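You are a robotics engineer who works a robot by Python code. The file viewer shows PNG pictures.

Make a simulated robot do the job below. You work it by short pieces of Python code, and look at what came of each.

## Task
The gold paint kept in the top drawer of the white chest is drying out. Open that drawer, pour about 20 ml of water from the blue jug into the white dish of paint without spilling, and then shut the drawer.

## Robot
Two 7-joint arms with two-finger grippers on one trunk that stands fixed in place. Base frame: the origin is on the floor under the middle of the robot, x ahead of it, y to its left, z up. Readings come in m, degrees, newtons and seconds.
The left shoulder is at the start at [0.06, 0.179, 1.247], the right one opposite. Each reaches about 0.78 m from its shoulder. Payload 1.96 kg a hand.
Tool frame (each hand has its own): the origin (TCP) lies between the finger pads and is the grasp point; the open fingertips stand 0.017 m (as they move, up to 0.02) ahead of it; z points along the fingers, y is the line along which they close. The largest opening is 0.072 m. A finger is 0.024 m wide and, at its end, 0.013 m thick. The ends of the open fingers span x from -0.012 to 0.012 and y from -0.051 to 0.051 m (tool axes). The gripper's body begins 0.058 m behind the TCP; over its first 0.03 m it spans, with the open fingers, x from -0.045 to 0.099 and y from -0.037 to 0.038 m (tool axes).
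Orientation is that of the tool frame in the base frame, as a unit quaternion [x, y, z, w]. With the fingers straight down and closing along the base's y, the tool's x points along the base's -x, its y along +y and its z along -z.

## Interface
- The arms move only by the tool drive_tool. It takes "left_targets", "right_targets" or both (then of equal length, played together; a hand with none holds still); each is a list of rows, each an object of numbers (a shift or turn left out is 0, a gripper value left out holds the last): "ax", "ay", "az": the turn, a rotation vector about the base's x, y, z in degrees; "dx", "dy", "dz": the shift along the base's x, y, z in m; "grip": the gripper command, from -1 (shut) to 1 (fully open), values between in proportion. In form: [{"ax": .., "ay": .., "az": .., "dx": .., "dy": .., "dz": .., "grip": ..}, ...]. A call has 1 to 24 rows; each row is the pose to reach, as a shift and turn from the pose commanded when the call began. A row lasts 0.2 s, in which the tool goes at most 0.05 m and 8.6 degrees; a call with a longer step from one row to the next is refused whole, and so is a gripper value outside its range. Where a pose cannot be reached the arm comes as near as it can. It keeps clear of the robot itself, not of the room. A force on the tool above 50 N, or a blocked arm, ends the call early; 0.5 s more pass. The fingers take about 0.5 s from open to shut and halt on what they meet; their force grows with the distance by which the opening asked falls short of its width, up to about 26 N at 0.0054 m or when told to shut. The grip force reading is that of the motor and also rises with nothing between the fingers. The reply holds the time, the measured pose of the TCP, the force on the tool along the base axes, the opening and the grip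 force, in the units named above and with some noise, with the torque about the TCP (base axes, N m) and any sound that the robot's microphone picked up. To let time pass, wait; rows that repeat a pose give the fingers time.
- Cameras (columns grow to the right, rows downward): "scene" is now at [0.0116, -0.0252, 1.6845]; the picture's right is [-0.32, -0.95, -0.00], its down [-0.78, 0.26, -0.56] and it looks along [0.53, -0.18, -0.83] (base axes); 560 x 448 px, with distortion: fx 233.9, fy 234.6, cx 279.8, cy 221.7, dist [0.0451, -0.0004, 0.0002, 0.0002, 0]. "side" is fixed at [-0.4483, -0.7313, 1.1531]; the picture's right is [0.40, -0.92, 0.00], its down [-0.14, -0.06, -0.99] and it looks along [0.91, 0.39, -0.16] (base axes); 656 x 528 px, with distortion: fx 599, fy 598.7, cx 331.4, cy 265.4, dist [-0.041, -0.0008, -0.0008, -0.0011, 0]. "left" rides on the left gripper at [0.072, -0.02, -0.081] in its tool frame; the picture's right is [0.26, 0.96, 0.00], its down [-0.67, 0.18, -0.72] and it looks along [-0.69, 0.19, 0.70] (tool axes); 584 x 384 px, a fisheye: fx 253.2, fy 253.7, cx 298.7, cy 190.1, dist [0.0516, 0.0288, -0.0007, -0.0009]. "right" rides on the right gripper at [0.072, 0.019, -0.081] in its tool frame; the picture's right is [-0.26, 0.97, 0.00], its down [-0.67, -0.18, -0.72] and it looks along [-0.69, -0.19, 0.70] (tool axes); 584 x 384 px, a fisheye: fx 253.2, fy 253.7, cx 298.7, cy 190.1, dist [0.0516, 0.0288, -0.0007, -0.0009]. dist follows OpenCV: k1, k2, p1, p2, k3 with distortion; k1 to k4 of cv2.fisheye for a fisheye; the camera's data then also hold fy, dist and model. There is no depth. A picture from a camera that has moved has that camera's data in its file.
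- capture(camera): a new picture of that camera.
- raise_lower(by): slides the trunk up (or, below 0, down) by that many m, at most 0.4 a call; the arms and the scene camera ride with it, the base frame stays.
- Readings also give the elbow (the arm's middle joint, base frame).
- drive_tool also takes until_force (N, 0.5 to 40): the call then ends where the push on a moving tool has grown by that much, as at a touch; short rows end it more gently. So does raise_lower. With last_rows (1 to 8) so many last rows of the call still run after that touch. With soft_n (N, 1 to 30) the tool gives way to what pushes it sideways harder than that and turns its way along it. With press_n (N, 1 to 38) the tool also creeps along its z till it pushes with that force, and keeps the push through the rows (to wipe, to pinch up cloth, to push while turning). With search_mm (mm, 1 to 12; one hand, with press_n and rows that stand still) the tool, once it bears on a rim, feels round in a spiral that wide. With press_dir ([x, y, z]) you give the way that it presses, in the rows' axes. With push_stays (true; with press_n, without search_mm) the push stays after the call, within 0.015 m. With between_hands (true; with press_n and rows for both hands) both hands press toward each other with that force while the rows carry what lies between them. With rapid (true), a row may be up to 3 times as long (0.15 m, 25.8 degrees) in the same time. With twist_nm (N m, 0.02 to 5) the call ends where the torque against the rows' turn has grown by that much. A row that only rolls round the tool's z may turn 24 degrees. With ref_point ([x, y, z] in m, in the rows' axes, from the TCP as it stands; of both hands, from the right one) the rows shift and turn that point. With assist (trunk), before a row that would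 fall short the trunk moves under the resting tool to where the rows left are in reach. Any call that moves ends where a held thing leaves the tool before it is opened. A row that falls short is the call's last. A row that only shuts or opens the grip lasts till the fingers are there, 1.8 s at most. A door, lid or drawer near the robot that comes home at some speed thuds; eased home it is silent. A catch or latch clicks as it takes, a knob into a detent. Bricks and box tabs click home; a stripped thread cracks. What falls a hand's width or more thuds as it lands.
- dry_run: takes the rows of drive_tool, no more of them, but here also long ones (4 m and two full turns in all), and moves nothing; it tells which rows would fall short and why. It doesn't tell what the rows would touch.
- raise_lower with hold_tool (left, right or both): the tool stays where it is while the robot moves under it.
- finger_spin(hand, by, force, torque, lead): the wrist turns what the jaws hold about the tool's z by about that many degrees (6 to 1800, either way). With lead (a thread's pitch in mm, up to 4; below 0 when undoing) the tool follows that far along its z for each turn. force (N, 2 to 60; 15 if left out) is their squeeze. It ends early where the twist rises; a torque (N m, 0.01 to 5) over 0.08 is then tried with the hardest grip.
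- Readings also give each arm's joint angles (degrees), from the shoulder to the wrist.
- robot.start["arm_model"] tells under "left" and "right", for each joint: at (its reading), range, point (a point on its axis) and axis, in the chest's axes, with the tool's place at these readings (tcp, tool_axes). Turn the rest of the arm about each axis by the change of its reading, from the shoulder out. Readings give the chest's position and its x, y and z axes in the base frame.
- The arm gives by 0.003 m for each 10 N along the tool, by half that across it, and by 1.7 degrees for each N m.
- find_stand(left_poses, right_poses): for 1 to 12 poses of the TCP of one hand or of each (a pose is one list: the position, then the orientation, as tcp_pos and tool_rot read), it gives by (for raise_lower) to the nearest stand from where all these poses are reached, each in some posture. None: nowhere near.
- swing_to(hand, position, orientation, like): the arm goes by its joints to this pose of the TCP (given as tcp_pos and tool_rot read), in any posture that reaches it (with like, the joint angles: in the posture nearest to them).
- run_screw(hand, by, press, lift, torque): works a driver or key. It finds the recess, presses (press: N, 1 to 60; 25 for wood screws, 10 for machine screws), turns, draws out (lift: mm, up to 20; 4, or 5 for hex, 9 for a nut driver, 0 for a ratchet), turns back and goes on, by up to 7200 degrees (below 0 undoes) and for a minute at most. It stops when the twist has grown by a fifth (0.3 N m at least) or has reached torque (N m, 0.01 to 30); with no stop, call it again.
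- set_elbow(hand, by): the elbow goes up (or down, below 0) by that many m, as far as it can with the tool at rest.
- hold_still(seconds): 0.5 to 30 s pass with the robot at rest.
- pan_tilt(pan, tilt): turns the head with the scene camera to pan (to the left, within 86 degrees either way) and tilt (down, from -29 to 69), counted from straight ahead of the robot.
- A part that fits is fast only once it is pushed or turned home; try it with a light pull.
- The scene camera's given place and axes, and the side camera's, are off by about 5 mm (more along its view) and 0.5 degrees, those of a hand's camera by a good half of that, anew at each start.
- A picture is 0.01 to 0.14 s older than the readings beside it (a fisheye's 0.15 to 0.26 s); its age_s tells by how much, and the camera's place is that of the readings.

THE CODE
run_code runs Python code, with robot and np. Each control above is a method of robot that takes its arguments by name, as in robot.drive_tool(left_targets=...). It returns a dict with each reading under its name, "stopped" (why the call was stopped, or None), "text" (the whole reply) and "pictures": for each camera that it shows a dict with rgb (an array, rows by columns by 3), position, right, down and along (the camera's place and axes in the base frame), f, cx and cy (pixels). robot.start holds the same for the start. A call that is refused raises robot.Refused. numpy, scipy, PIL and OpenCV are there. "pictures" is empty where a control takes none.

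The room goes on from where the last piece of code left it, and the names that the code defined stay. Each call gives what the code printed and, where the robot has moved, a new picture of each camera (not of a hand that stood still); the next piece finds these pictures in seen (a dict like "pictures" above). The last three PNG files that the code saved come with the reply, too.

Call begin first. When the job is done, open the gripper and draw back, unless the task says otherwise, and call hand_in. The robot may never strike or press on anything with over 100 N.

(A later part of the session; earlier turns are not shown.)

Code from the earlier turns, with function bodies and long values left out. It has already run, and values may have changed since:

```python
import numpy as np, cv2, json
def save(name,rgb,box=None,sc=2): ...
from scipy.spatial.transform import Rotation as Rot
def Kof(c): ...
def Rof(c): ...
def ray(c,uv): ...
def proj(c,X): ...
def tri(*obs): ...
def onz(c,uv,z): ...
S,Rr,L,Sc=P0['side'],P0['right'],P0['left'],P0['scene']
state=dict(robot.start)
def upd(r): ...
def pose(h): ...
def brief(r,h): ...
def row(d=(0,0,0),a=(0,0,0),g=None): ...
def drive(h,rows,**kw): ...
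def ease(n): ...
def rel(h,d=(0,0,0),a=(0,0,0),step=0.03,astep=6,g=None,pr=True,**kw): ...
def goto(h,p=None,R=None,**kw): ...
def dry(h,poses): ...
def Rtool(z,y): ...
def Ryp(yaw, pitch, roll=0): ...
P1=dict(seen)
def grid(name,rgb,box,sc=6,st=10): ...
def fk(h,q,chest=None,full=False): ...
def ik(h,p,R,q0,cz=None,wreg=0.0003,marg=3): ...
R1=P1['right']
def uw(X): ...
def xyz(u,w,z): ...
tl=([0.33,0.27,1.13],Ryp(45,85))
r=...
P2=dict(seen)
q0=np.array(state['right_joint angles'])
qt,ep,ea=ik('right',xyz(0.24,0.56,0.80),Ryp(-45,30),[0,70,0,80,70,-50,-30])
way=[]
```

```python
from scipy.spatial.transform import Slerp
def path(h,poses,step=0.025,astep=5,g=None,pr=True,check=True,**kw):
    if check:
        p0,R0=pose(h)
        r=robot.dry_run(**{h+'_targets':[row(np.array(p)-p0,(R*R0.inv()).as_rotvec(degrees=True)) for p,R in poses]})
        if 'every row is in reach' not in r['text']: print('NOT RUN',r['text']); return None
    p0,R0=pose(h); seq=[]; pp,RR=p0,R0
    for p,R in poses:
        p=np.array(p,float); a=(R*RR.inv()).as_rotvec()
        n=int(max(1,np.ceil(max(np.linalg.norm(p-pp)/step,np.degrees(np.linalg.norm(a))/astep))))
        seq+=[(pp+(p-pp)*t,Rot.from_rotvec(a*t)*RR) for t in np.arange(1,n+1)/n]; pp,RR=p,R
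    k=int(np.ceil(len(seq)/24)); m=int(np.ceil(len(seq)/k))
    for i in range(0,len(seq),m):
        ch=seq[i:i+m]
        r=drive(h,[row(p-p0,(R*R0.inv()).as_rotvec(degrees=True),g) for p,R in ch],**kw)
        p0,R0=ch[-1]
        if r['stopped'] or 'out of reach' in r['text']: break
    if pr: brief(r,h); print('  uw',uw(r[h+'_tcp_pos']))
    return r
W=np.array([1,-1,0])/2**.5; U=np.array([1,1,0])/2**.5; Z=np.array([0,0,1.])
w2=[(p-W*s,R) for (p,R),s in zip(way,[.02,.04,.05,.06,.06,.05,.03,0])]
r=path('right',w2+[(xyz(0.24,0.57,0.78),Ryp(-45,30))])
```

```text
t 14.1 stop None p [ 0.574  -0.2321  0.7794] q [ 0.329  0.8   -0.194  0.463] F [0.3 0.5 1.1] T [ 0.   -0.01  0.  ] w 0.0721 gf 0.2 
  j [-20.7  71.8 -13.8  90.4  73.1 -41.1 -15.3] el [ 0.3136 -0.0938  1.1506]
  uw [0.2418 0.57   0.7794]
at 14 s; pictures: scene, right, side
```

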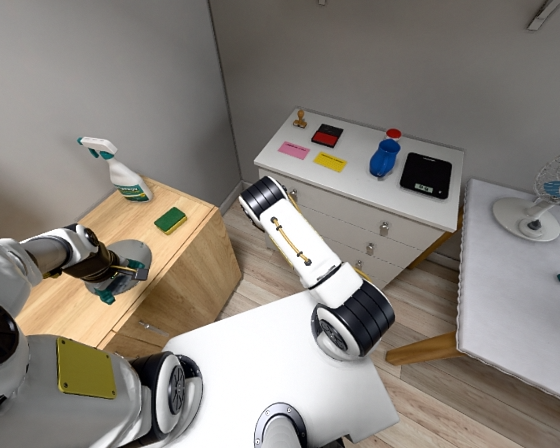

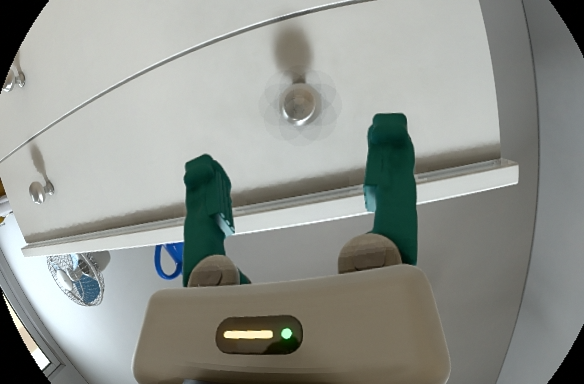

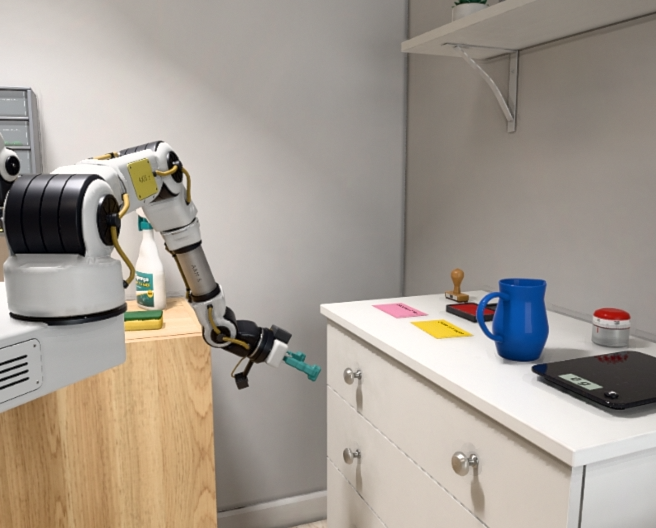

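```python
P3=dict(seen)
grid('a.png',P3['right']['rgb'],(260,60,340,140),8)
grid('b.png',P3['side']['rgb'],(270,330,380,410),8)
grid('c.png',P2['right']['rgb'],(410,120,480,180),8)
X,e=tri((P3['right'],(298.5,104)),(P2['right'],(446,146)),(R1,(419,107)));print(X,uw(X),e)
X,e=tri((P3['right'],(298.5,104)),(S,(348.5,375.5)));print(X,uw(X),e)
X,e=tri((P3['right'],(37,191)),(P2['right'],(220,99)),(R1,(239,66)));print(X,uw(X),e)
print(proj(P3['side'],state['right_tcp_pos']),proj(P3['right'],state['right_tcp_pos']))
```

```text
[ 0.6393 -0.3077  0.7403] [0.2344 0.6696 0.7403] [0.0026 0.0028 0.001 ]
[ 0.6331 -0.2974  0.7422] [0.2374 0.658  0.7422] [0.0008 0.0008]
[ 0.3563 -0.59    0.7404] [-0.1653  0.6691  0.7404] [0.0009 0.0009 0.0012]
[[306.6919 361.952 ]] [[300.2426 176.0634]]
at 14 s; pictures: a.png, b.png, c.png
```

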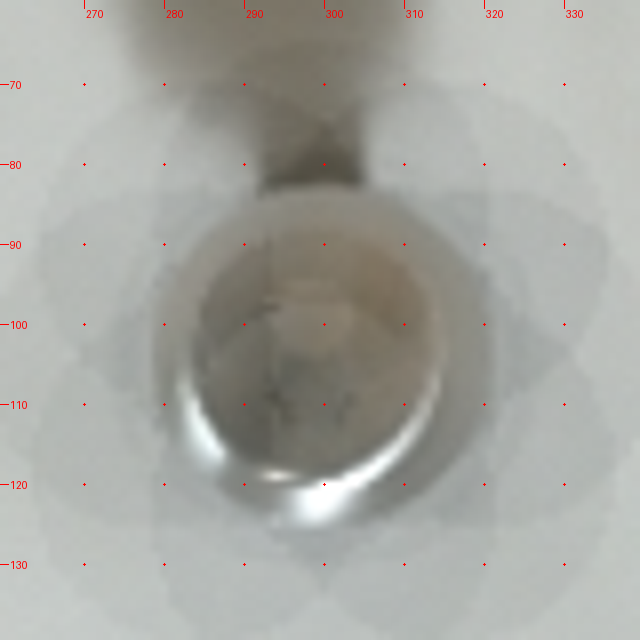

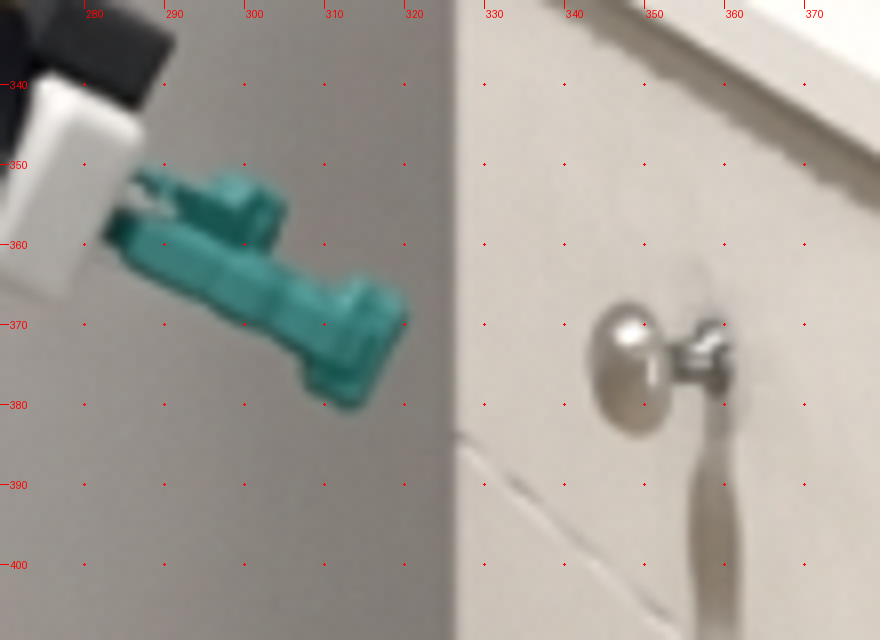

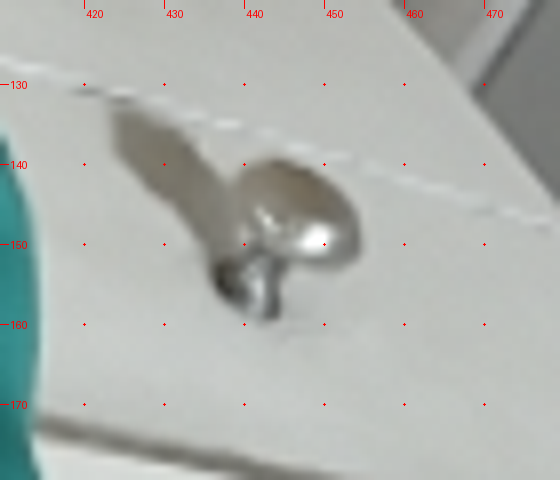

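```python
r=path('right',[(xyz(0.237,0.635,0.745),Ryp(-45,25))],step=0.015)
a=robot.capture(camera='right');print(a.keys())
c=a['pictures']['right'];sd=robot.capture(camera='side')['pictures']['side']
grid('a.png',c['rgb'],(230,80,380,210),6); grid('b.png',sd['rgb'],(290,330,400,410),8)
print(proj(c,xyz(0.237,0.666,0.741)),proj(sd,state['right_tcp_pos']))
```

```text
t 15.5 stop None p [ 0.6157 -0.2831  0.7448] q [ 0.325  0.78  -0.208  0.493] F [-0.2  0.2  0. ] T [ 0.02 -0.01  0.01] w 0.0721 gf 0.1 
  j [-14.   85.4 -16.1  71.3  73.  -40.5 -18.6] el [ 0.3252 -0.1226  1.0877]
  uw [0.2352 0.6355 0.7448]
dict_keys(['stopped', 'text', 'taken', 'pictures'])
[[304.6585 150.9718]] [[338.6639 375.6329]]
at 16 s; pictures: scene, right, side, a.png, b.png
```

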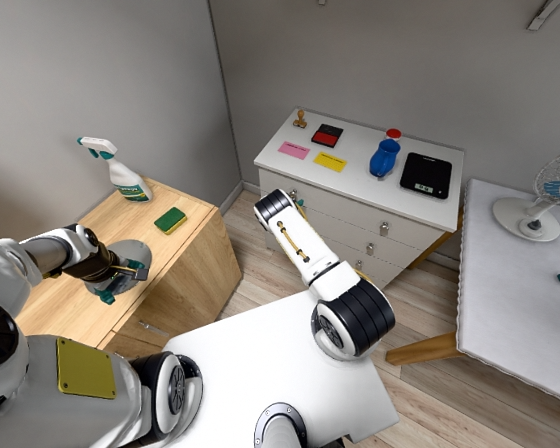

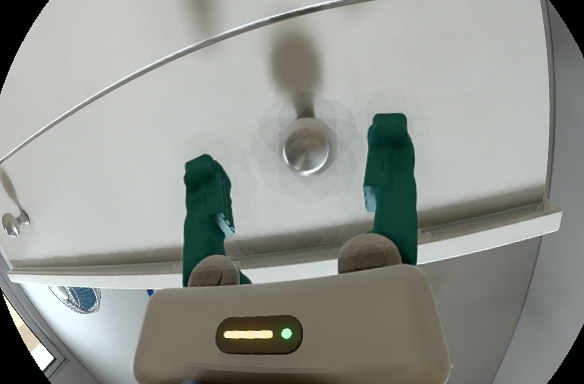

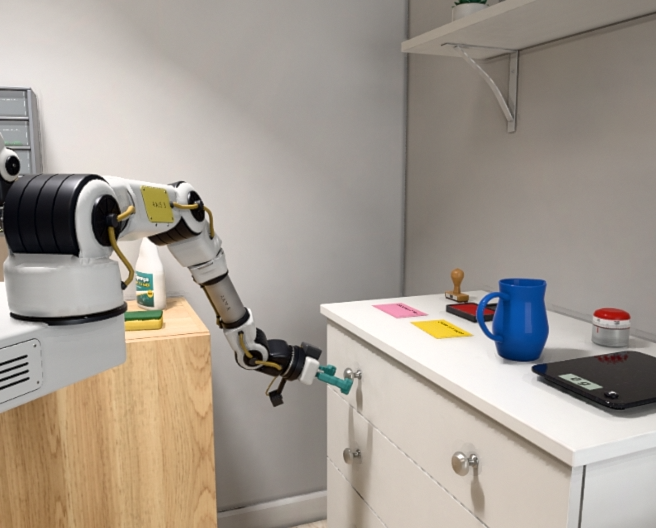

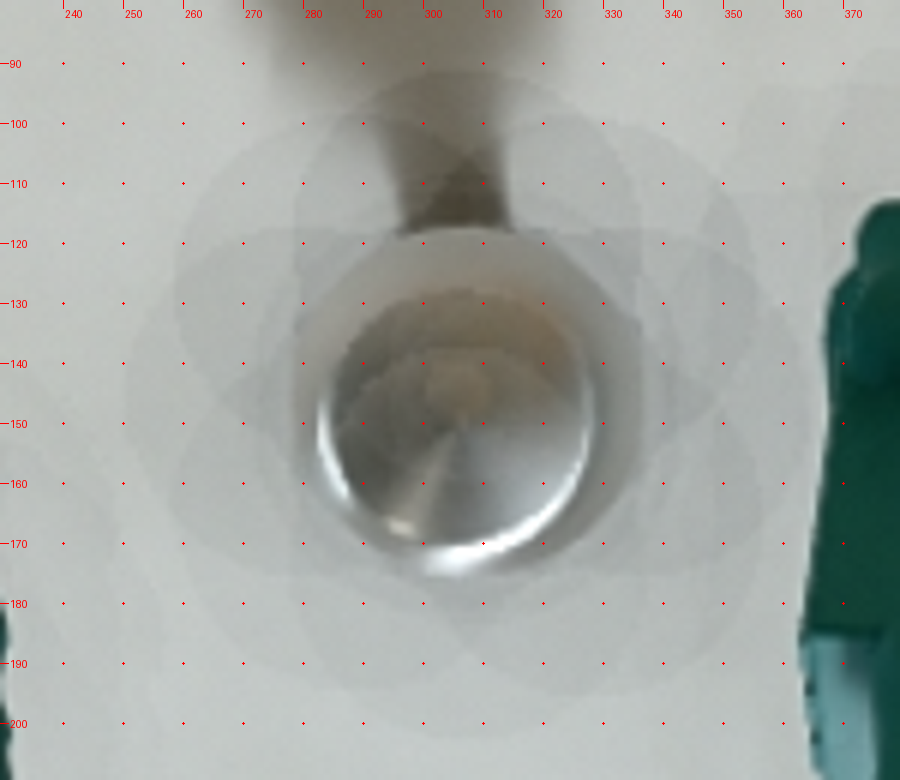

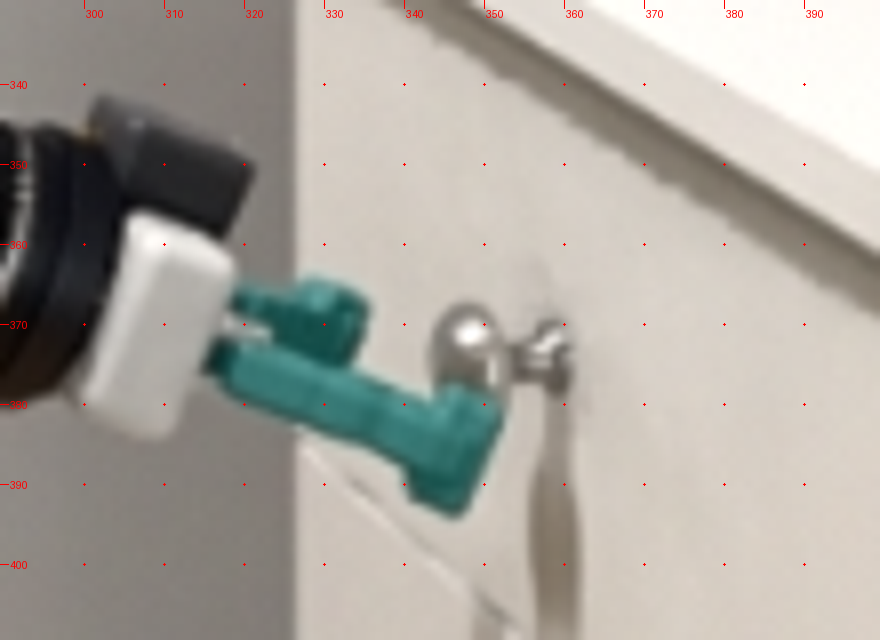

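```python
X,e=tri((P3['right'],(299.5,103.5)),(P2['right'],(446.3,146)),(c,(307.5,146)));print(uw(X),e)
r=goto('right',xyz(0.238,0.667,0.741),Ryp(-45,25),step=0.008,until_force=4); print(uw(r['right_tcp_pos']))
c2=robot.capture(camera='right')['pictures']['right'];sd=robot.capture(camera='side')['pictures']['side']
grid('a.png',c2['rgb'],(180,80,430,260),4); grid('b.png',sd['rgb'],(290,330,400,410),8)
```

```text
[0.2365 0.6713 0.7395] [0.0023 0.0033 0.0019]
t 17.4 stop None p [ 0.6403 -0.3028  0.7414] q [ 0.323  0.779 -0.202  0.498] F [-0.1  0.1  0.2] T [-0.01 -0.01 -0.01] w 0.0721 gf 0.1 
  j [-10.   89.2 -16.5  62.3  73.8 -37.6 -22.9] el [ 0.3291 -0.1415  1.0697]
[0.2386 0.6669 0.7414]
at 17 s; pictures: scene, right, side, a.png, b.png
```

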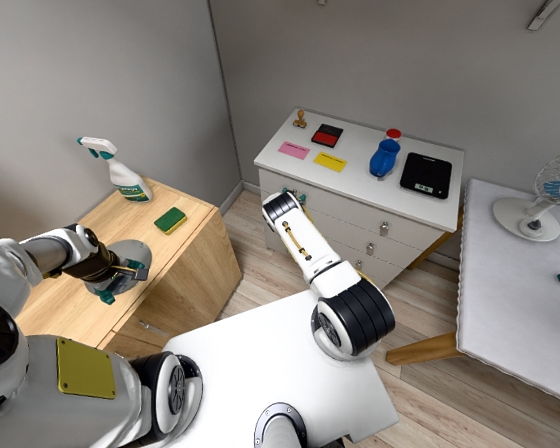

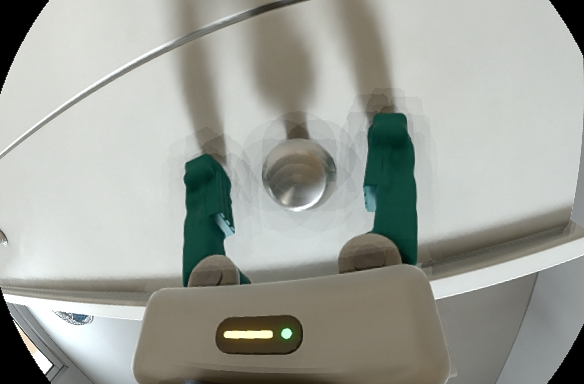

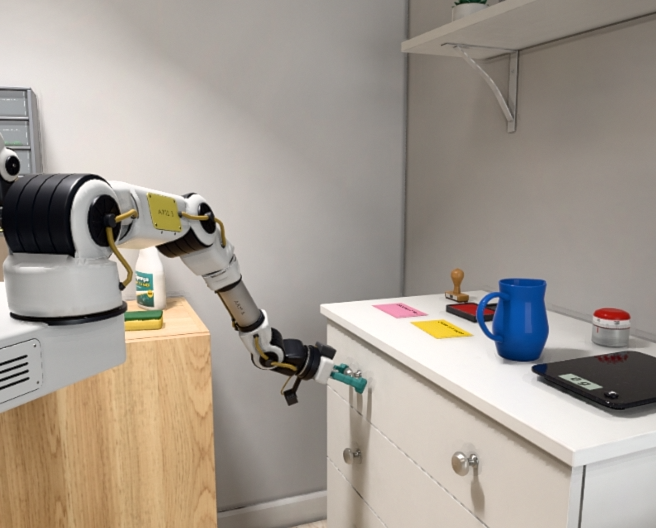

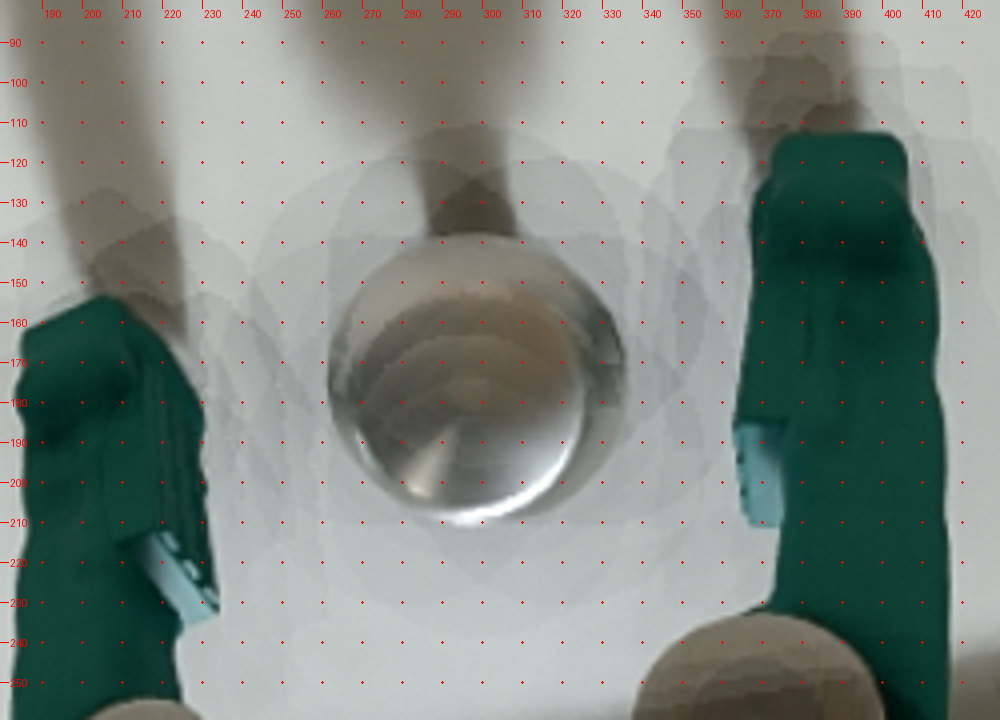

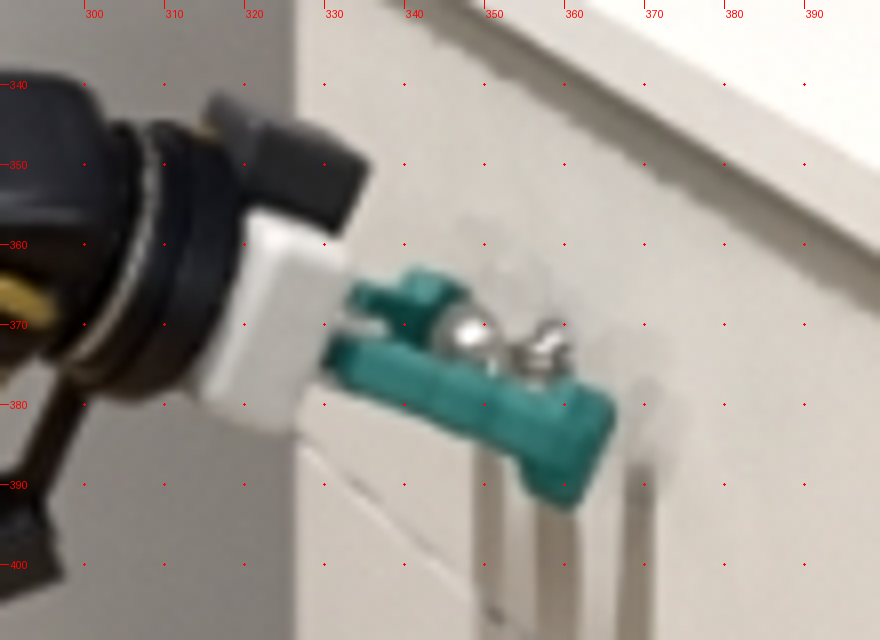

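```python
def grip(h,g,n=3,pr=True):
    r=drive(h,[row(g=g)]*n)
    if pr: brief(r,h)
    return r
r=grip('right',0.2,2); r=grip('right',-1,4)
knob_closed=pose('right')
print(uw(knob_closed[0]))
r=rel('right',-W*0.03,step=0.003,until_force=20); print(uw(r['right_tcp_pos']),uw(r['right_ft_force']))
```

```text
t 18.4 stop None p [ 0.6399 -0.3029  0.7413] q [ 0.323  0.78  -0.202  0.497] F [1.  1.  0.3] T [0.   0.03 0.  ] w 0.0429 gf 0.0 
  j [-10.   89.2 -16.5  62.4  73.7 -37.6 -22.9] el [ 0.3291 -0.1415  1.0697]
t 19.8 stop None p [ 0.6415 -0.3007  0.7417] q [ 0.321  0.779 -0.202  0.499] F [6.  4.8 0.7] T [-0.12  0.14 -0.3 ] w 0.0308 gf 26.1 
  j [-10.1  89.3 -16.5  62.1  73.7 -37.8 -22.9] el [ 0.3291 -0.1415  1.0697]
[0.241  0.6662 0.7417]
t 22.8 stop None p [ 0.6222 -0.2816  0.7402] q [ 0.321  0.779 -0.202  0.499] F [7.7 1.4 0.6] T [ 0.01 -0.01  0.07] w 0.0308 gf 25.9 
  j [-14.8  86.6 -17.4  70.   72.8 -39.6 -17.1] el [ 0.3275 -0.1215  1.0823]
[0.2408 0.6391 0.7402] [6.4347 4.4548 0.6   ]
at 23 s; pictures: scene, right, side
```

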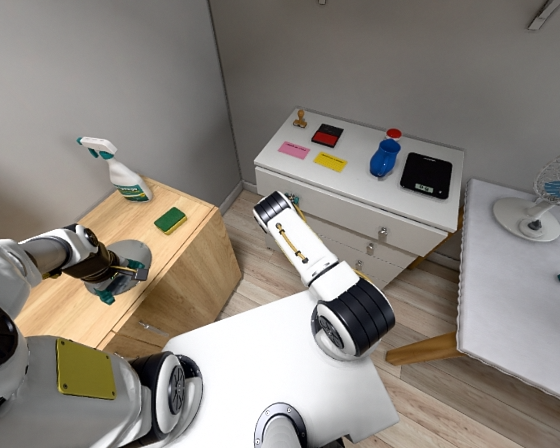

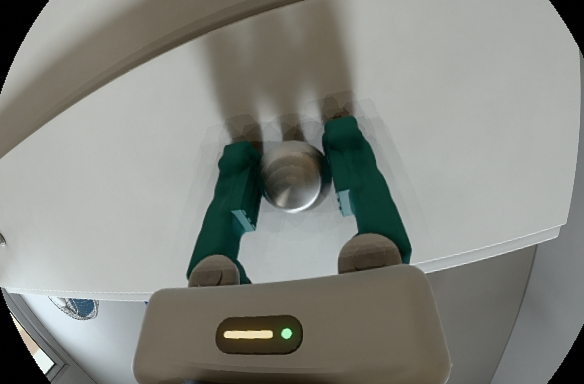

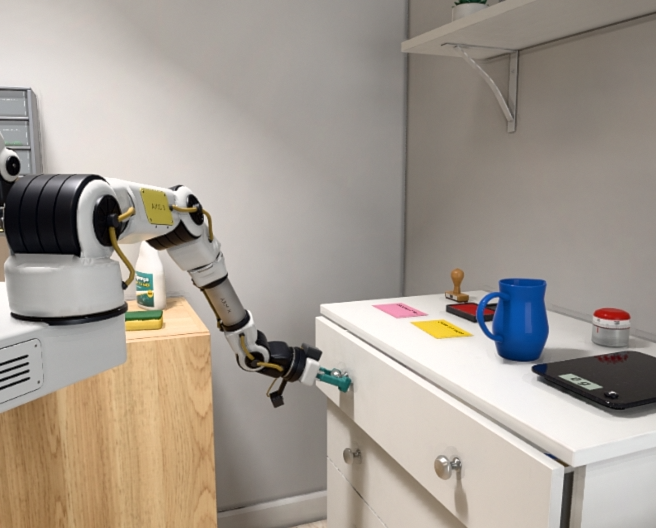

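```python
r=rel('right',-W*0.06+U*0.002,step=0.005,until_force=15); print(uw(r['right_tcp_pos']),uw(r['right_ft_force']))
if not r['stopped']:
    Fu=uw(r['right_ft_force'])[0]
    r=rel('right',-W*0.08+U*np.clip(Fu*0.0003,-.003,.003),step=0.005,until_force=15); print(uw(r['right_tcp_pos']),uw(r['right_ft_force']))
```

```text
t 26.3 stop None p [ 0.5799 -0.239   0.7404] q [ 0.321  0.779 -0.202  0.499] F [4.7 0.2 0.5] T [-0.12  0.13 -0.24] w 0.0308 gf 25.6 
  j [-21.1  82.3 -14.9  81.6  72.3 -45.4 -11. ] el [ 0.3165 -0.0901  1.1019]
[0.2411 0.579  0.7404] [3.4648 3.182  0.5   ]
t 30.9 stop None p [ 0.521  -0.1812  0.7407] q [ 0.322  0.779 -0.202  0.498] F [ 1.  -5.1 -0.8] T [ 0.09 -0.12  0.2 ] w 0.0308 gf 25.8 
  j [-28.7  78.4 -10.   92.5  75.5 -53.2  -6.5] el [ 0.3035 -0.0549  1.1214]
[0.2403 0.4965 0.7407] [-2.8991  4.3134 -0.8   ]
at 31 s; pictures: scene, right, side
```

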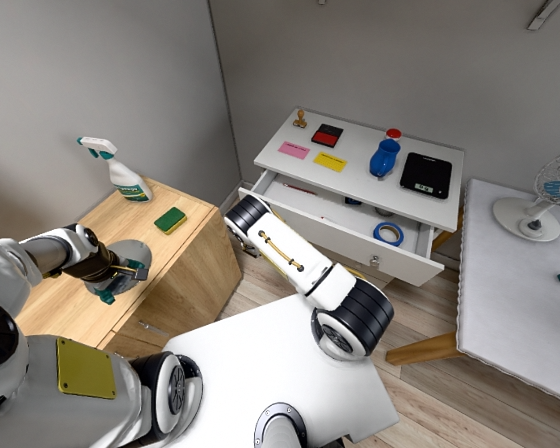

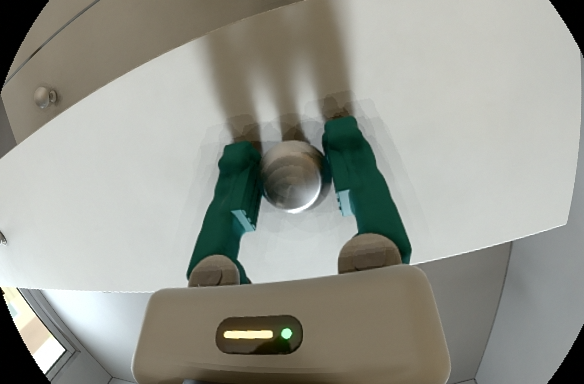

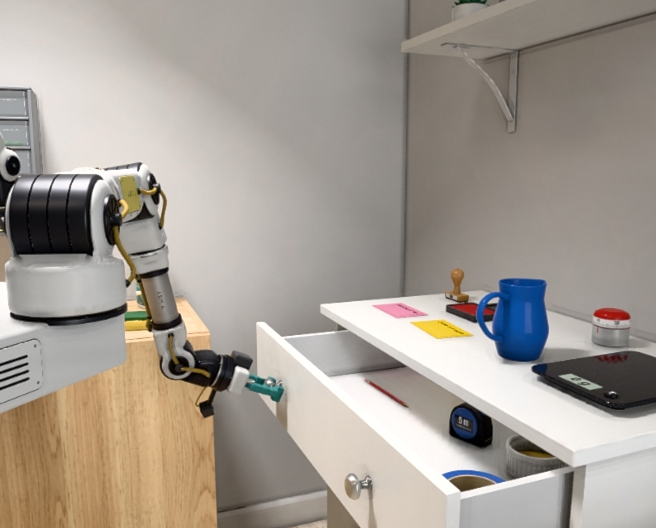

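```python
r=rel('right',-W*0.06-U*0.001,step=0.004,until_force=8); print(uw(r['right_tcp_pos']),uw(r['right_ft_force']))
if not r['stopped']:
    Fu=uw(r['right_ft_force'])[0]
    r=rel('right',-W*0.04+U*np.clip(Fu*0.0003,-.003,.003),step=0.003,until_force=6); print(uw(r['right_tcp_pos']),uw(r['right_ft_force']))
```

```text
t 35.4 stop None p [ 0.4804 -0.1399  0.7407] q [ 0.322  0.779 -0.202  0.498] F [ 3.5 -2.1 -0.1] T [ 0.2  -0.18  0.28] w 0.0308 gf 26.3 
  j [-34.7  76.4  -6.3  98.1  80.3 -58.1  -4.4] el [ 0.2855 -0.0275  1.1285]
[0.2408 0.4386 0.7407] [ 0.9899  3.9598 -0.1   ]
t 39.4 stop None p [ 0.452  -0.1113  0.7411] q [ 0.322  0.779 -0.203  0.499] F [ 3.9 -2.  -0.1] T [ 0.07 -0.03  0.04] w 0.0308 gf 25.8 
  j [-37.9  75.8  -3.  100.1  83.6 -61.8  -3.6] el [ 0.2756 -0.0115  1.1319]
[0.2409 0.3983 0.7411] [ 1.3435  4.1719 -0.1   ]
at 39 s; pictures: scene, right, side
```

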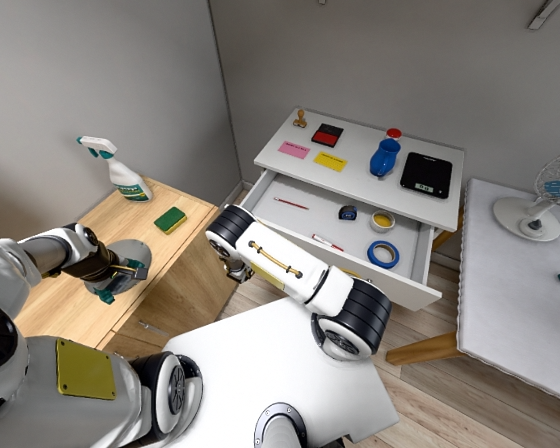

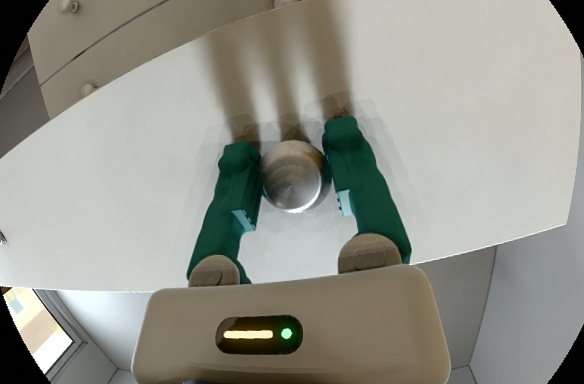

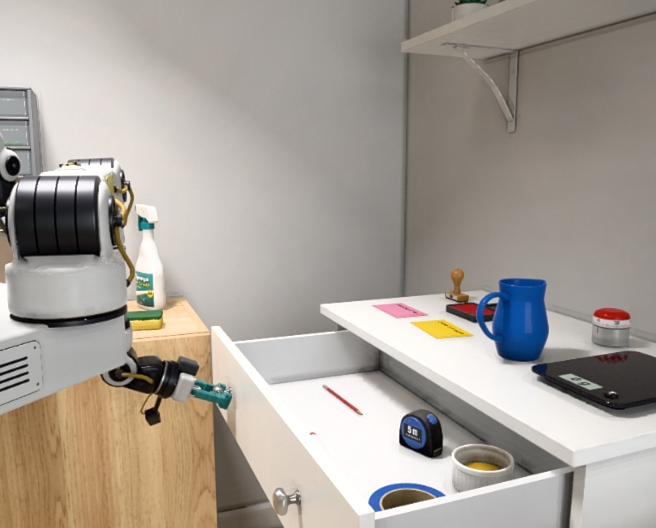

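```python
P4=dict(seen)
grid('a.png',P4['side']['rgb'],(350,390,600,528),5)
grid('b.png',P4['scene']['rgb'],(320,120,470,310),6)
S4,C4=P4['side'],P4['scene']
for nm,o in [('dish rim centre',[(S4,(482.5,457.5)),(C4,(383,219))]),('tape',[(S4,(407,496)),(C4,(383.5,253))]),('drawer FR top',[(S4,(367,516)),(C4,(441,294))]),('measure',[(S4,(421,433)),(C4,(347.5,212))]),('pencil',[(S4,(323,386)),(C4,(274,198))])]:
    X,e=tri(*o); print(nm,X,uw(X),e)
```

```text
dish rim centre [ 0.4043 -0.6065  0.7309] [-0.1429  0.7148  0.7309] [0.001 0.001]
tape [ 0.2718 -0.5286  0.7212] [-0.1816  0.566   0.7212] [0.0004 0.0004]
drawer FR top [ 0.0677 -0.5495  0.8168] [-0.3407  0.4364  0.8168] [0.0052 0.0052]
measure [ 0.4899 -0.4914  0.7153] [-0.001   0.6939  0.7153] [0.0039 0.0039]
pencil [ 0.6853 -0.2198  0.6919] [0.3291 0.64   0.6919] [0.0034 0.0034]
at 39 s; pictures: a.png, b.png
```

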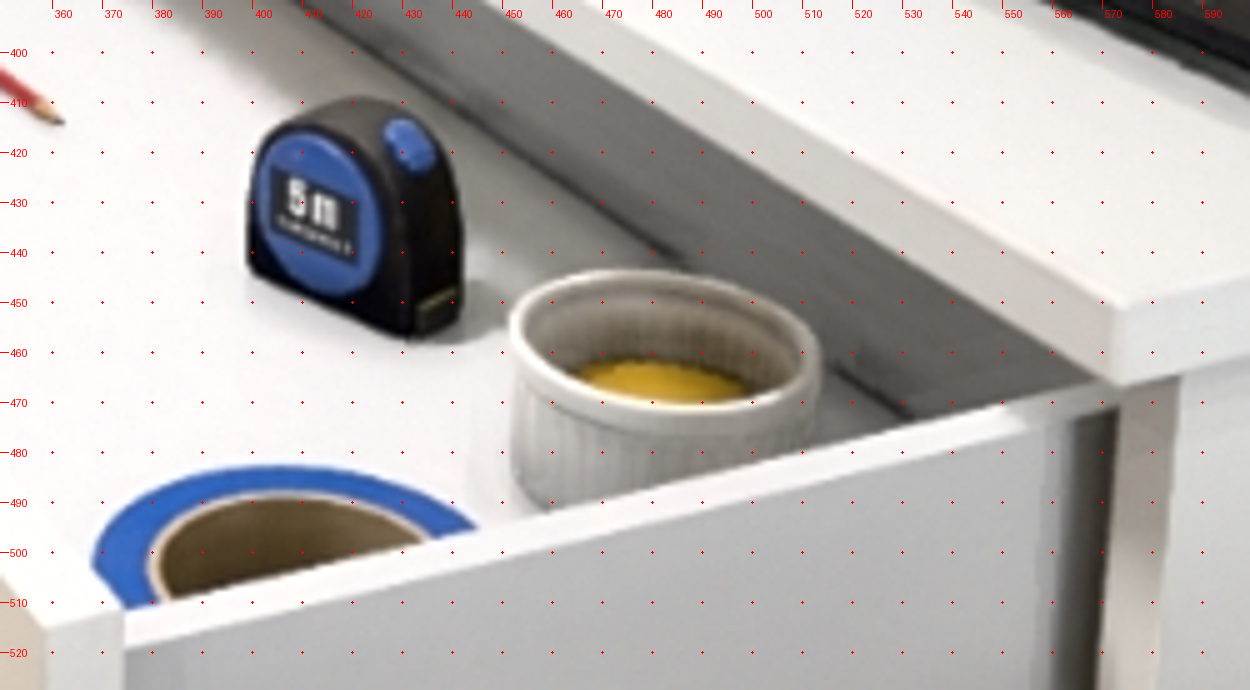

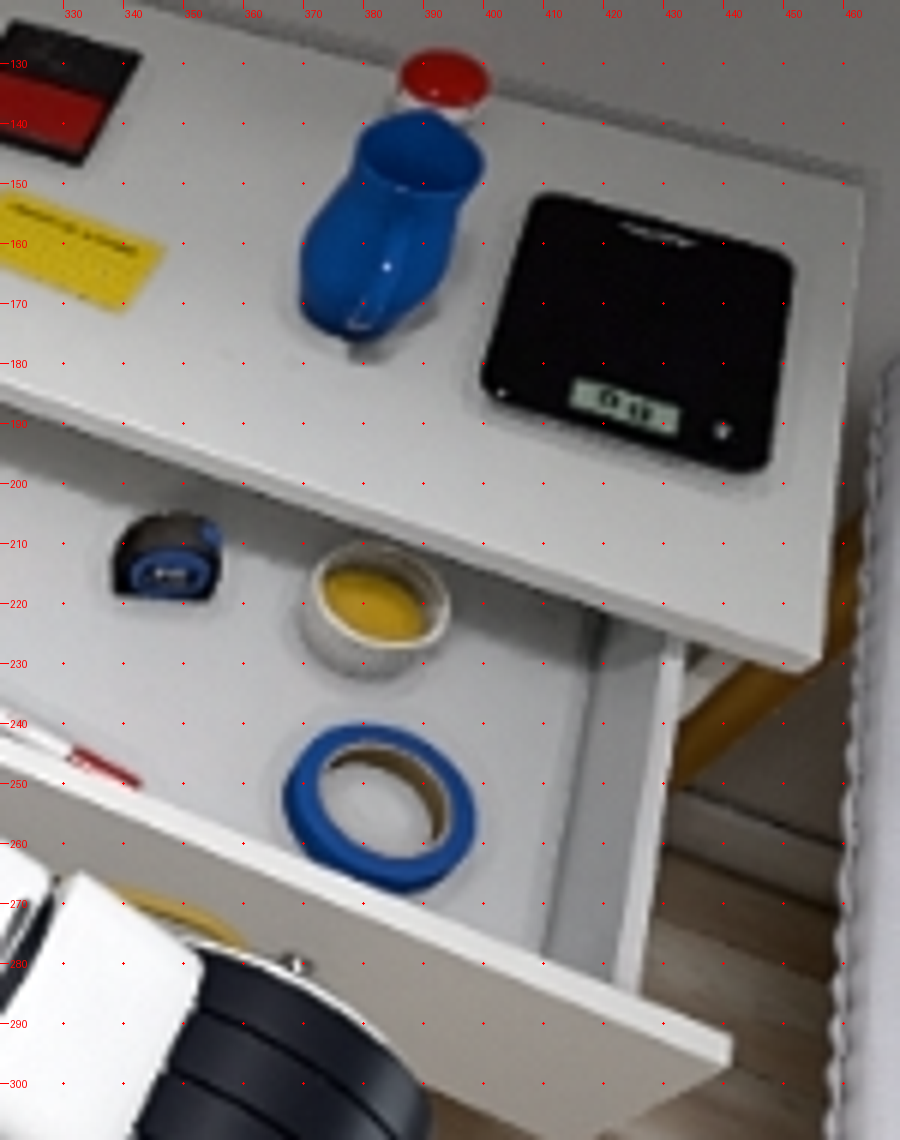

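```python
p,R=pose('right')
r=dry('right',[(p-W*d,R) for d in (0.03,0.06,0.09,0.12)])
r=rel('right',-W*0.05,step=0.003,until_force=6); print(uw(r['right_tcp_pos']),uw(r['right_ft_force']))
```

```text
every row is in reach
t 44.3 stop None p [ 0.4173 -0.0754  0.7407] q [ 0.322  0.778 -0.203  0.5  ] F [ 3.7 -1.6 -0.8] T [-0.17  0.22 -0.36] w 0.0308 gf 26.1 
  j [-41.9  75.6   1.7 101.2  88.2 -66.7  -3.1] el [0.2579 0.0039 1.132 ]
[0.2418 0.3484 0.7407] [ 1.4849  3.7477 -0.8   ]
at 44 s; pictures: scene, right, side
```

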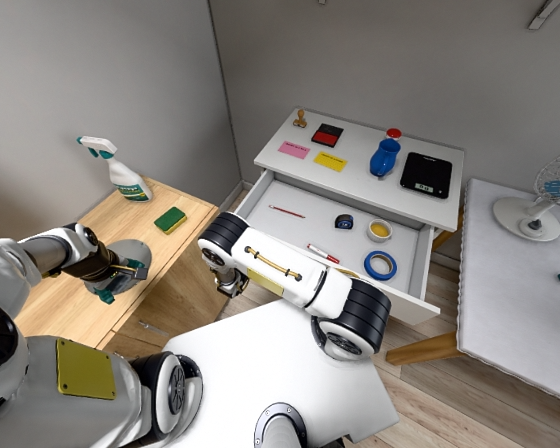

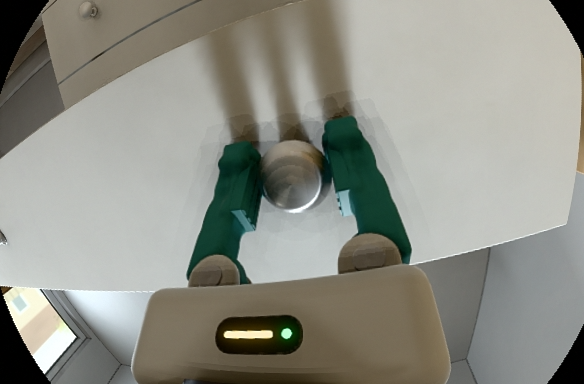

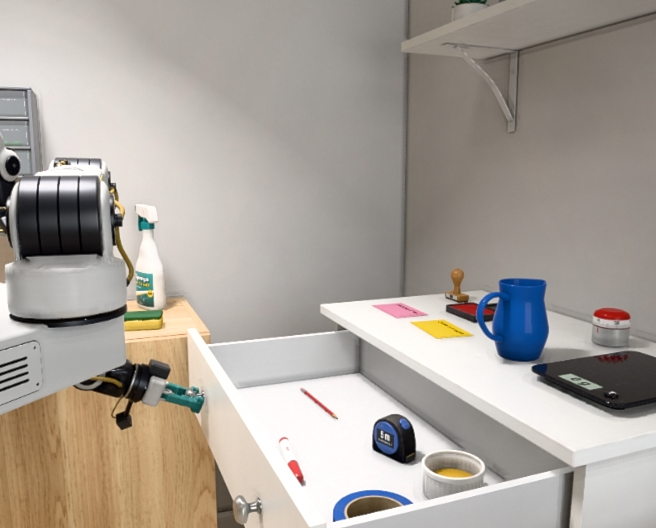

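```python
r=rel('right',-W*0.03,step=0.002,until_force=5); print(uw(r['right_tcp_pos']),uw(r['right_ft_force']))
```

```text
t 48.5 stop stopped in row 18 (right hand): the force on the tool changed by as much as was asked; the commanded pose now lies on the row's line, as far along as the tool got p [ 0.3985 -0.0581  0.7407] q [ 0.322  0.779 -0.202  0.499] F [ 1.3 -0.2 -0.5] T [ 0.25 -0.24  0.23] w 0.0308 gf 26.1 
  j [-43.6  75.7   3.9 101.1  90.3 -68.9  -3. ] el [0.2545 0.011  1.1317]
[0.2407 0.3229 0.7407] [ 0.7778  1.0607 -0.5   ]
at 48 s; pictures: scene, right, side
```

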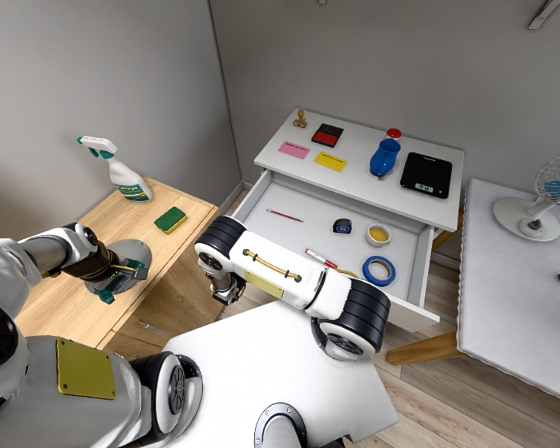

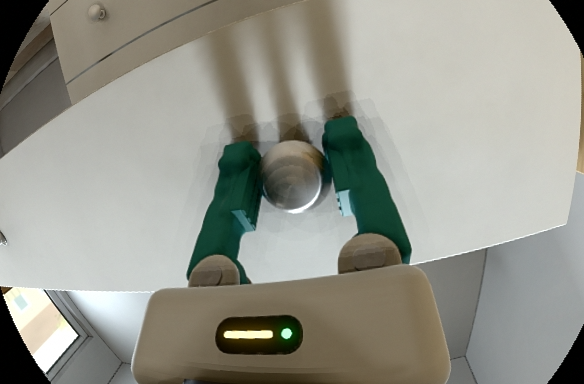

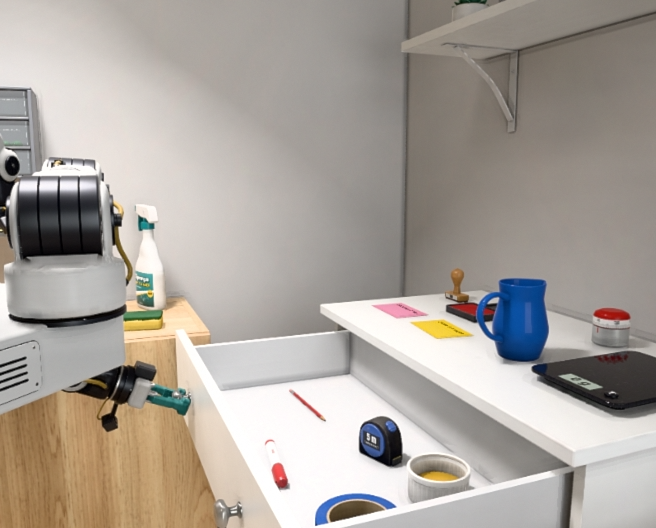

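```python
knob_open=pose('right'); q_knob_open=np.array(state['right_joint angles']); cz_knob=state['chest position'][2]
r=grip('right',1,4)
p,R=pose('right')
r=path('right',[(p-W*0.025+Z*0.008,R),(p-W*0.03+Z*0.06,R),(p-W*0.02+Z*0.16,Ryp(-45,35))],step=0.015)
```

```text
t 49.8 stop None p [ 0.3986 -0.0578  0.7403] q [ 0.321  0.779 -0.203  0.499] F [ 0.3  1.1 -0.4] T [0.03 0.   0.  ] w 0.0721 gf 0.0 
  j [-43.6  75.8   3.9 101.   90.3 -68.9  -3.2] el [0.2514 0.0078 1.1304]
t 53.0 stop None p [ 0.385  -0.0432  0.9013] q [ 0.342  0.819 -0.177  0.426] F [-0.2  0.5 -0.1] T [ 0.   -0.01  0.02] w 0.0721 gf 0.0 
  j [-35.6  37.4  13.4 124.2 100.7 -65.  -20.7] el [ 0.2092 -0.0623  1.2907]
  uw [0.2417 0.3028 0.9013]
at 53 s; pictures: scene, right, side
```

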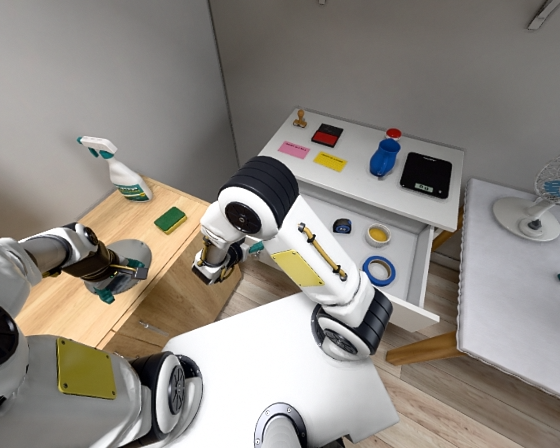

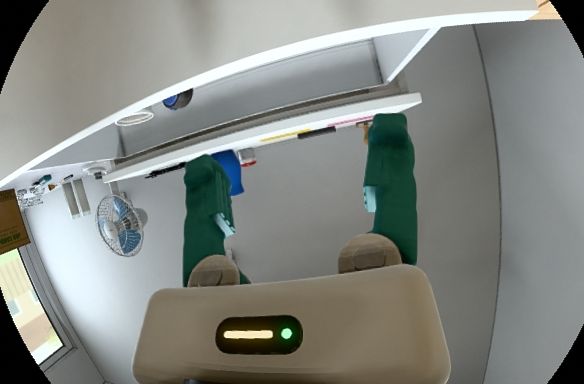

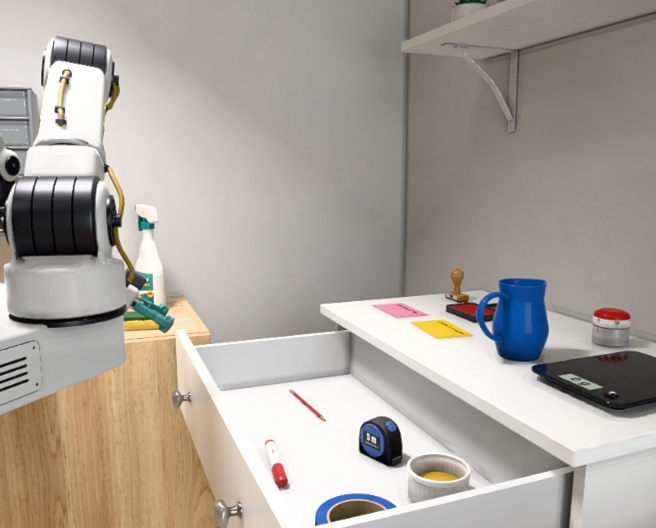

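```python
def Rj(tilt,yaw=-45,p0=5): return Ryp(yaw,p0+tilt,180)
def pour_tcp(lip,th,off=(0.115,0.04)):
    t=np.radians(th); return np.array([lip[0],lip[1]-(off[0]*np.cos(t)+off[1]*np.sin(t)),lip[2]-(-off[0]*np.sin(t)+off[1]*np.cos(t))])
seq=[(xyz(-0.06,0.82,1.06),Rj(15)),(xyz(-0.06,0.68,0.95),Rj(0)),(xyz(-0.06,0.77,0.935),Rj(0)),(xyz(-0.25,0.77,0.97),Rj(0)),(xyz(-0.143,0.52,0.97),Rj(0))]+[(xyz(*pour_tcp((-0.143,0.63,z),th)),Rj(th)) for th,z in [(15,0.88),(30,0.82),(45,0.79),(60,0.78),(75,0.79)]]
for cz in [1.1,1.2]:
  for q0 in [[45,50,30,100,70,-40,120],[45,50,-30,100,-70,-40,-120],[45,50,30,100,-110,40,-60],[45,50,-30,100,110,40,60],[45,50,0,100,20,-40,160]]:
    q=q0;print(cz,q0)
    for p,R in seq:
        q,ep,ea=ik('right',p,R,q,cz); print('   ',q.round(),round(ep,4),round(ea,1))
```

```text
1.1 [45, 50, 30, 100, 70, -40, 120]
    [ 69.  48.  38.  85.  34. -23. 124.] 0.0 0.0
    [ 78.  56.  37. 120.  -6. -71. 151.] 0.0 0.0
    [ 71.  66.  36.  96.  -7. -58. 150.] 0.0 0.0
    [ 95.  64.  38.  90. -36. -41. 169.] 0.0 0.0
    [ 84.  45.  13. 144. -32. -92. 168.] 0.0283 5.1
    [ 74.  53.   6. 144. -23. -84. 169.] 0.0064 0.9
    [ 74.  46.   9. 144. -16. -62. 169.] 0.0 0.0
    [ 74.  37.  13. 140. -10. -35. 169.] 0.0 0.0
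    [ 68.  31.  11. 131.  -3.  -6. 169.] 0.0 0.0
    [ 57.  30.   2. 116.   1.  24. 169.] 0.0 0.0
1.1 [45, 50, -30, 100, -70, -40, -120]
    [  13.   50.  -43.   85.  -29.  -20. -122.] 0.0 0.0
    [  -1.   61.  -43.  120.   15.  -66. -147.] 0.0 0.0
    [   8.   70.  -42.   96.   15.  -54. -147.] 0.0 0.0
    [  30.   73.  -52.   90.   -8.  -64. -128.] 0.0 0.0
    [  44.   47.  -19.  144.  -16. -102. -169.] 0.0283 5.1
    [  38.   56.  -20.  144.  -10.  -91. -166.] 0.0064 0.9
    [  34.   50.  -23.  144.  -14.  -69. -162.] 0.0 0.0
    [  23.   44.  -33.  140.  -28.  -45. -148.] 0.0 0.0
    [  18.   39.  -40.  131.  -68.  -26. -109.] 0.0 0.0
    [  10.   43.  -51.  116. -119.  -38.  -55.] 0.0 0.0
1.1 [45, 50, 30, 100, -110, 40, -60]
    [  69.   48.   38.   85. -146.   23.  -56.] 0.0 0.0
    [ -27.   99.  -69.  120. -158.   52.   78.] 0.0 0.0
    [ -12.  102.  -74.   96. -158.   43.   74.] 0.0 0.0
    [  24.  138. -118.   90. -151.   52.  118.] 0.0 0.0
    [ -74.  148.  -30.  144. -131.   50.  123.] 0.0282 5.1
    [ -85.  142.  -21.  144. -146.   52.  132.] 0.0063 0.9
    [-126.  147.    7.  143. -161.   52.  164.] 0.0075 4.6
    [-126.  147.    7.  141. -161.   52.  163.] 0.0279 17.6
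    [-126.  149.    7.  139. -161.   52.  163.] 0.0508 32.6
    [-126.  152.    7.  137. -161.   52.  163.] 0.0763 49.2
1.1 [45, 50, -30, 100, 110, 40, 60]
    [ 13.  50. -44.  85. 151.  20.  58.] 0.0 0.0
    [ 116.  121.   77.  120.  158.   52. -101.] 0.0 0.0
    [ 99. 119.  87.  96. 158.  43. -96.] 0.0 0.0
    [117. 103.  83.  90. 161.  19. -82.] 0.0 0.0
    [126.  50.  50. 144. 141.  52. -27.] 0.0379 11.4
    [126.  66.  41. 144. 148.  52. -46.] 0.0097 6.0
    [112.  58.  36. 143. 161.  52. -40.] 0.0034 2.1
    [ 51.  37.  -8. 140. 161.  38.   9.] 0.0 0.0
    [ 59.  30.   3. 131. 147.   7.  21.] 0.0 0.0
    [ 72.  32.  19. 116. 161. -25.   6.] 0.0 0.0
1.1 [45, 50, 0, 100, 20, -40, 160]
    [ 48.  42.   7.  85.  15. -17. 162.] 0.0 0.0
    [ 56.  48.  15. 120.   0. -72. 169.] 0.0 0.0
    [ 54.  59.  14.  96.  -0. -59. 168.] 0.0 0.0
    [ 95.  64.  38.  90. -36. -41. 169.] 0.0 0.0
    [ 86.  46.  15. 144. -33. -91. 166.] 0.0283 5.2
    [ 74.  53.   6. 144. -23. -84. 169.] 0.0064 0.9
    [ 74.  46.   9. 144. -16. -62. 169.] 0.0 0.0
    [ 74.  37.  13. 140. -10. -35. 169.] 0.0 0.0
    [ 68.  31.  11. 131.  -3.  -6. 169.] 0.0 0.0
    [ 57.  30.   2. 116.   1.  24. 169.] 0.0 0.0
1.2 [45, 50, 30, 100, 70, -40, 120]
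    [ 69.  62.  38.  83.  16. -31. 134.] 0.0 0.0
    [ 72.  75.  30. 107. -15. -77. 152.] 0.0 0.0
    [ 66.  83.  30.  82. -14. -62. 155.] 0.0 0.0
    [ 92.  81.  34.  78. -43. -46. 169.] 0.0 0.0
    [108.  73.  26. 138. -45. -85. 143.] 0.0 0.0
    [103.  83.  21. 128. -38. -76. 142.] 0.0 0.0
    [100.  78.  23. 128. -24. -62. 141.] 0.0 0.0
    [ 93.  68.  26. 128.  -4. -44. 140.] 0.0 0.0
    [ 77.  55.  19. 122.  16. -20. 140.] 0.0 0.0
    [ 53.  48.  -2. 111.  16.  11. 156.] 0.0 0.0
1.2 [45, 50, -30, 100, -70, -40, -120]
    [  14.   64.  -42.   83.  -10.  -28. -134.] 0.0 0.0
    [   6.   77.  -33.  107.   24.  -72. -150.] 0.0 0.0
    [  15.   84.  -33.   82.   22.  -58. -155.] 0.0 0.0
    [  34.   88.  -46.   78.    2.  -65. -134.] 0.0 0.0
    [  10.   80.  -32.  138.   22. -104. -138.] 0.0 0.0
    [  12.   90.  -28.  128.   17.  -93. -140.] 0.0 0.0
    [  10.   86.  -32.  128.    5.  -78. -137.] 0.0 0.0
    [   5.   81.  -40.  128.  -15.  -61. -125.] 0.0 0.0
    [   7.   73.  -46.  122.  -46.  -46. -106.] 0.0 0.0
    [  6.  71. -54. 111. -86. -47. -71.] 0.0 0.0
1.2 [45, 50, 30, 100, -110, 40, -60]
    [  82.   78.   63.   83. -161.   37.  -76.] 0.0003 0.3
    [ -23.  108.  -58.  107. -140.   52.   65.] 0.0 0.0
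    [  -6.  110.  -66.   82. -140.   43.   58.] 0.0 0.0
    [  19.  129.  -94.   78. -144.   52.   88.] 0.0 0.0
    [ -64.  132.  -30.  138. -122.   52.   99.] 0.0 0.0
    [ -63.  133.  -27.  128. -131.   52.  100.] 0.0 0.0
    [ -78.  142.  -24.  128. -155.   52.  129.] 0.0 0.0
    [-126.  152.    7.  126. -161.   52.  160.] 0.0123 8.6
    [-126.  152.    7.  126. -161.   52.  161.] 0.0361 23.4
    [-126.  152.    6.  127. -161.   52.  161.] 0.0645 39.7
1.2 [45, 50, -30, 100, 110, 40, 60]
    [ -3.  95. -82.  83. 161.  36. 103.] 0.0003 0.3
    [-52. 152. -77. 106. 161.  15. 169.] 0.014 10.6
    [  -9.  151. -114.   80.  161.    9.  169.] 0.0101 9.2
    [  21.  150. -132.   78.  161.   16.  169.] 0.0254 23.4
    [-99. 136. -29. 140. 161.  17. 169.] 0.0321 19.5
    [-99. 137. -25. 129. 161.  22. 169.] 0.0275 18.8
    [-96. 143. -27. 128. 161.  41. 169.] 0.023 16.5
    [ 37.  64. -19. 127. 161.  52.  23.] 0.0022 1.6
    [ 34.  56. -21. 122. 142.  27.  40.] 0.0 0.0
    [ 71.  50.  18. 111. 132. -15.  30.] 0.0 0.0
1.2 [45, 50, 0, 100, 20, -40, 160]
    [ 49.  55.   9.  83.   8. -28. 167.] 0.0 0.0
    [ 54.  68.  13. 107.  -4. -79. 169.] 0.0 0.0
    [ 52.  78.  13.  82.  -4. -64. 169.] 0.0 0.0
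    [ 92.  81.  34.  78. -43. -46. 169.] 0.0 0.0
    [108.  73.  26. 138. -45. -85. 143.] 0.0 0.0
    [103.  83.  21. 128. -38. -76. 142.] 0.0 0.0
    [100.  78.  23. 128. -24. -62. 141.] 0.0 0.0
    [ 93.  68.  26. 128.  -4. -44. 140.] 0.0 0.0
    [ 77.  55.  19. 122.  16. -20. 140.] 0.0 0.0
    [ 53.  48.  -2. 111.  16.  11. 156.] 0.0 0.0
at 53 s; pictures: none, as the robot has not moved
```

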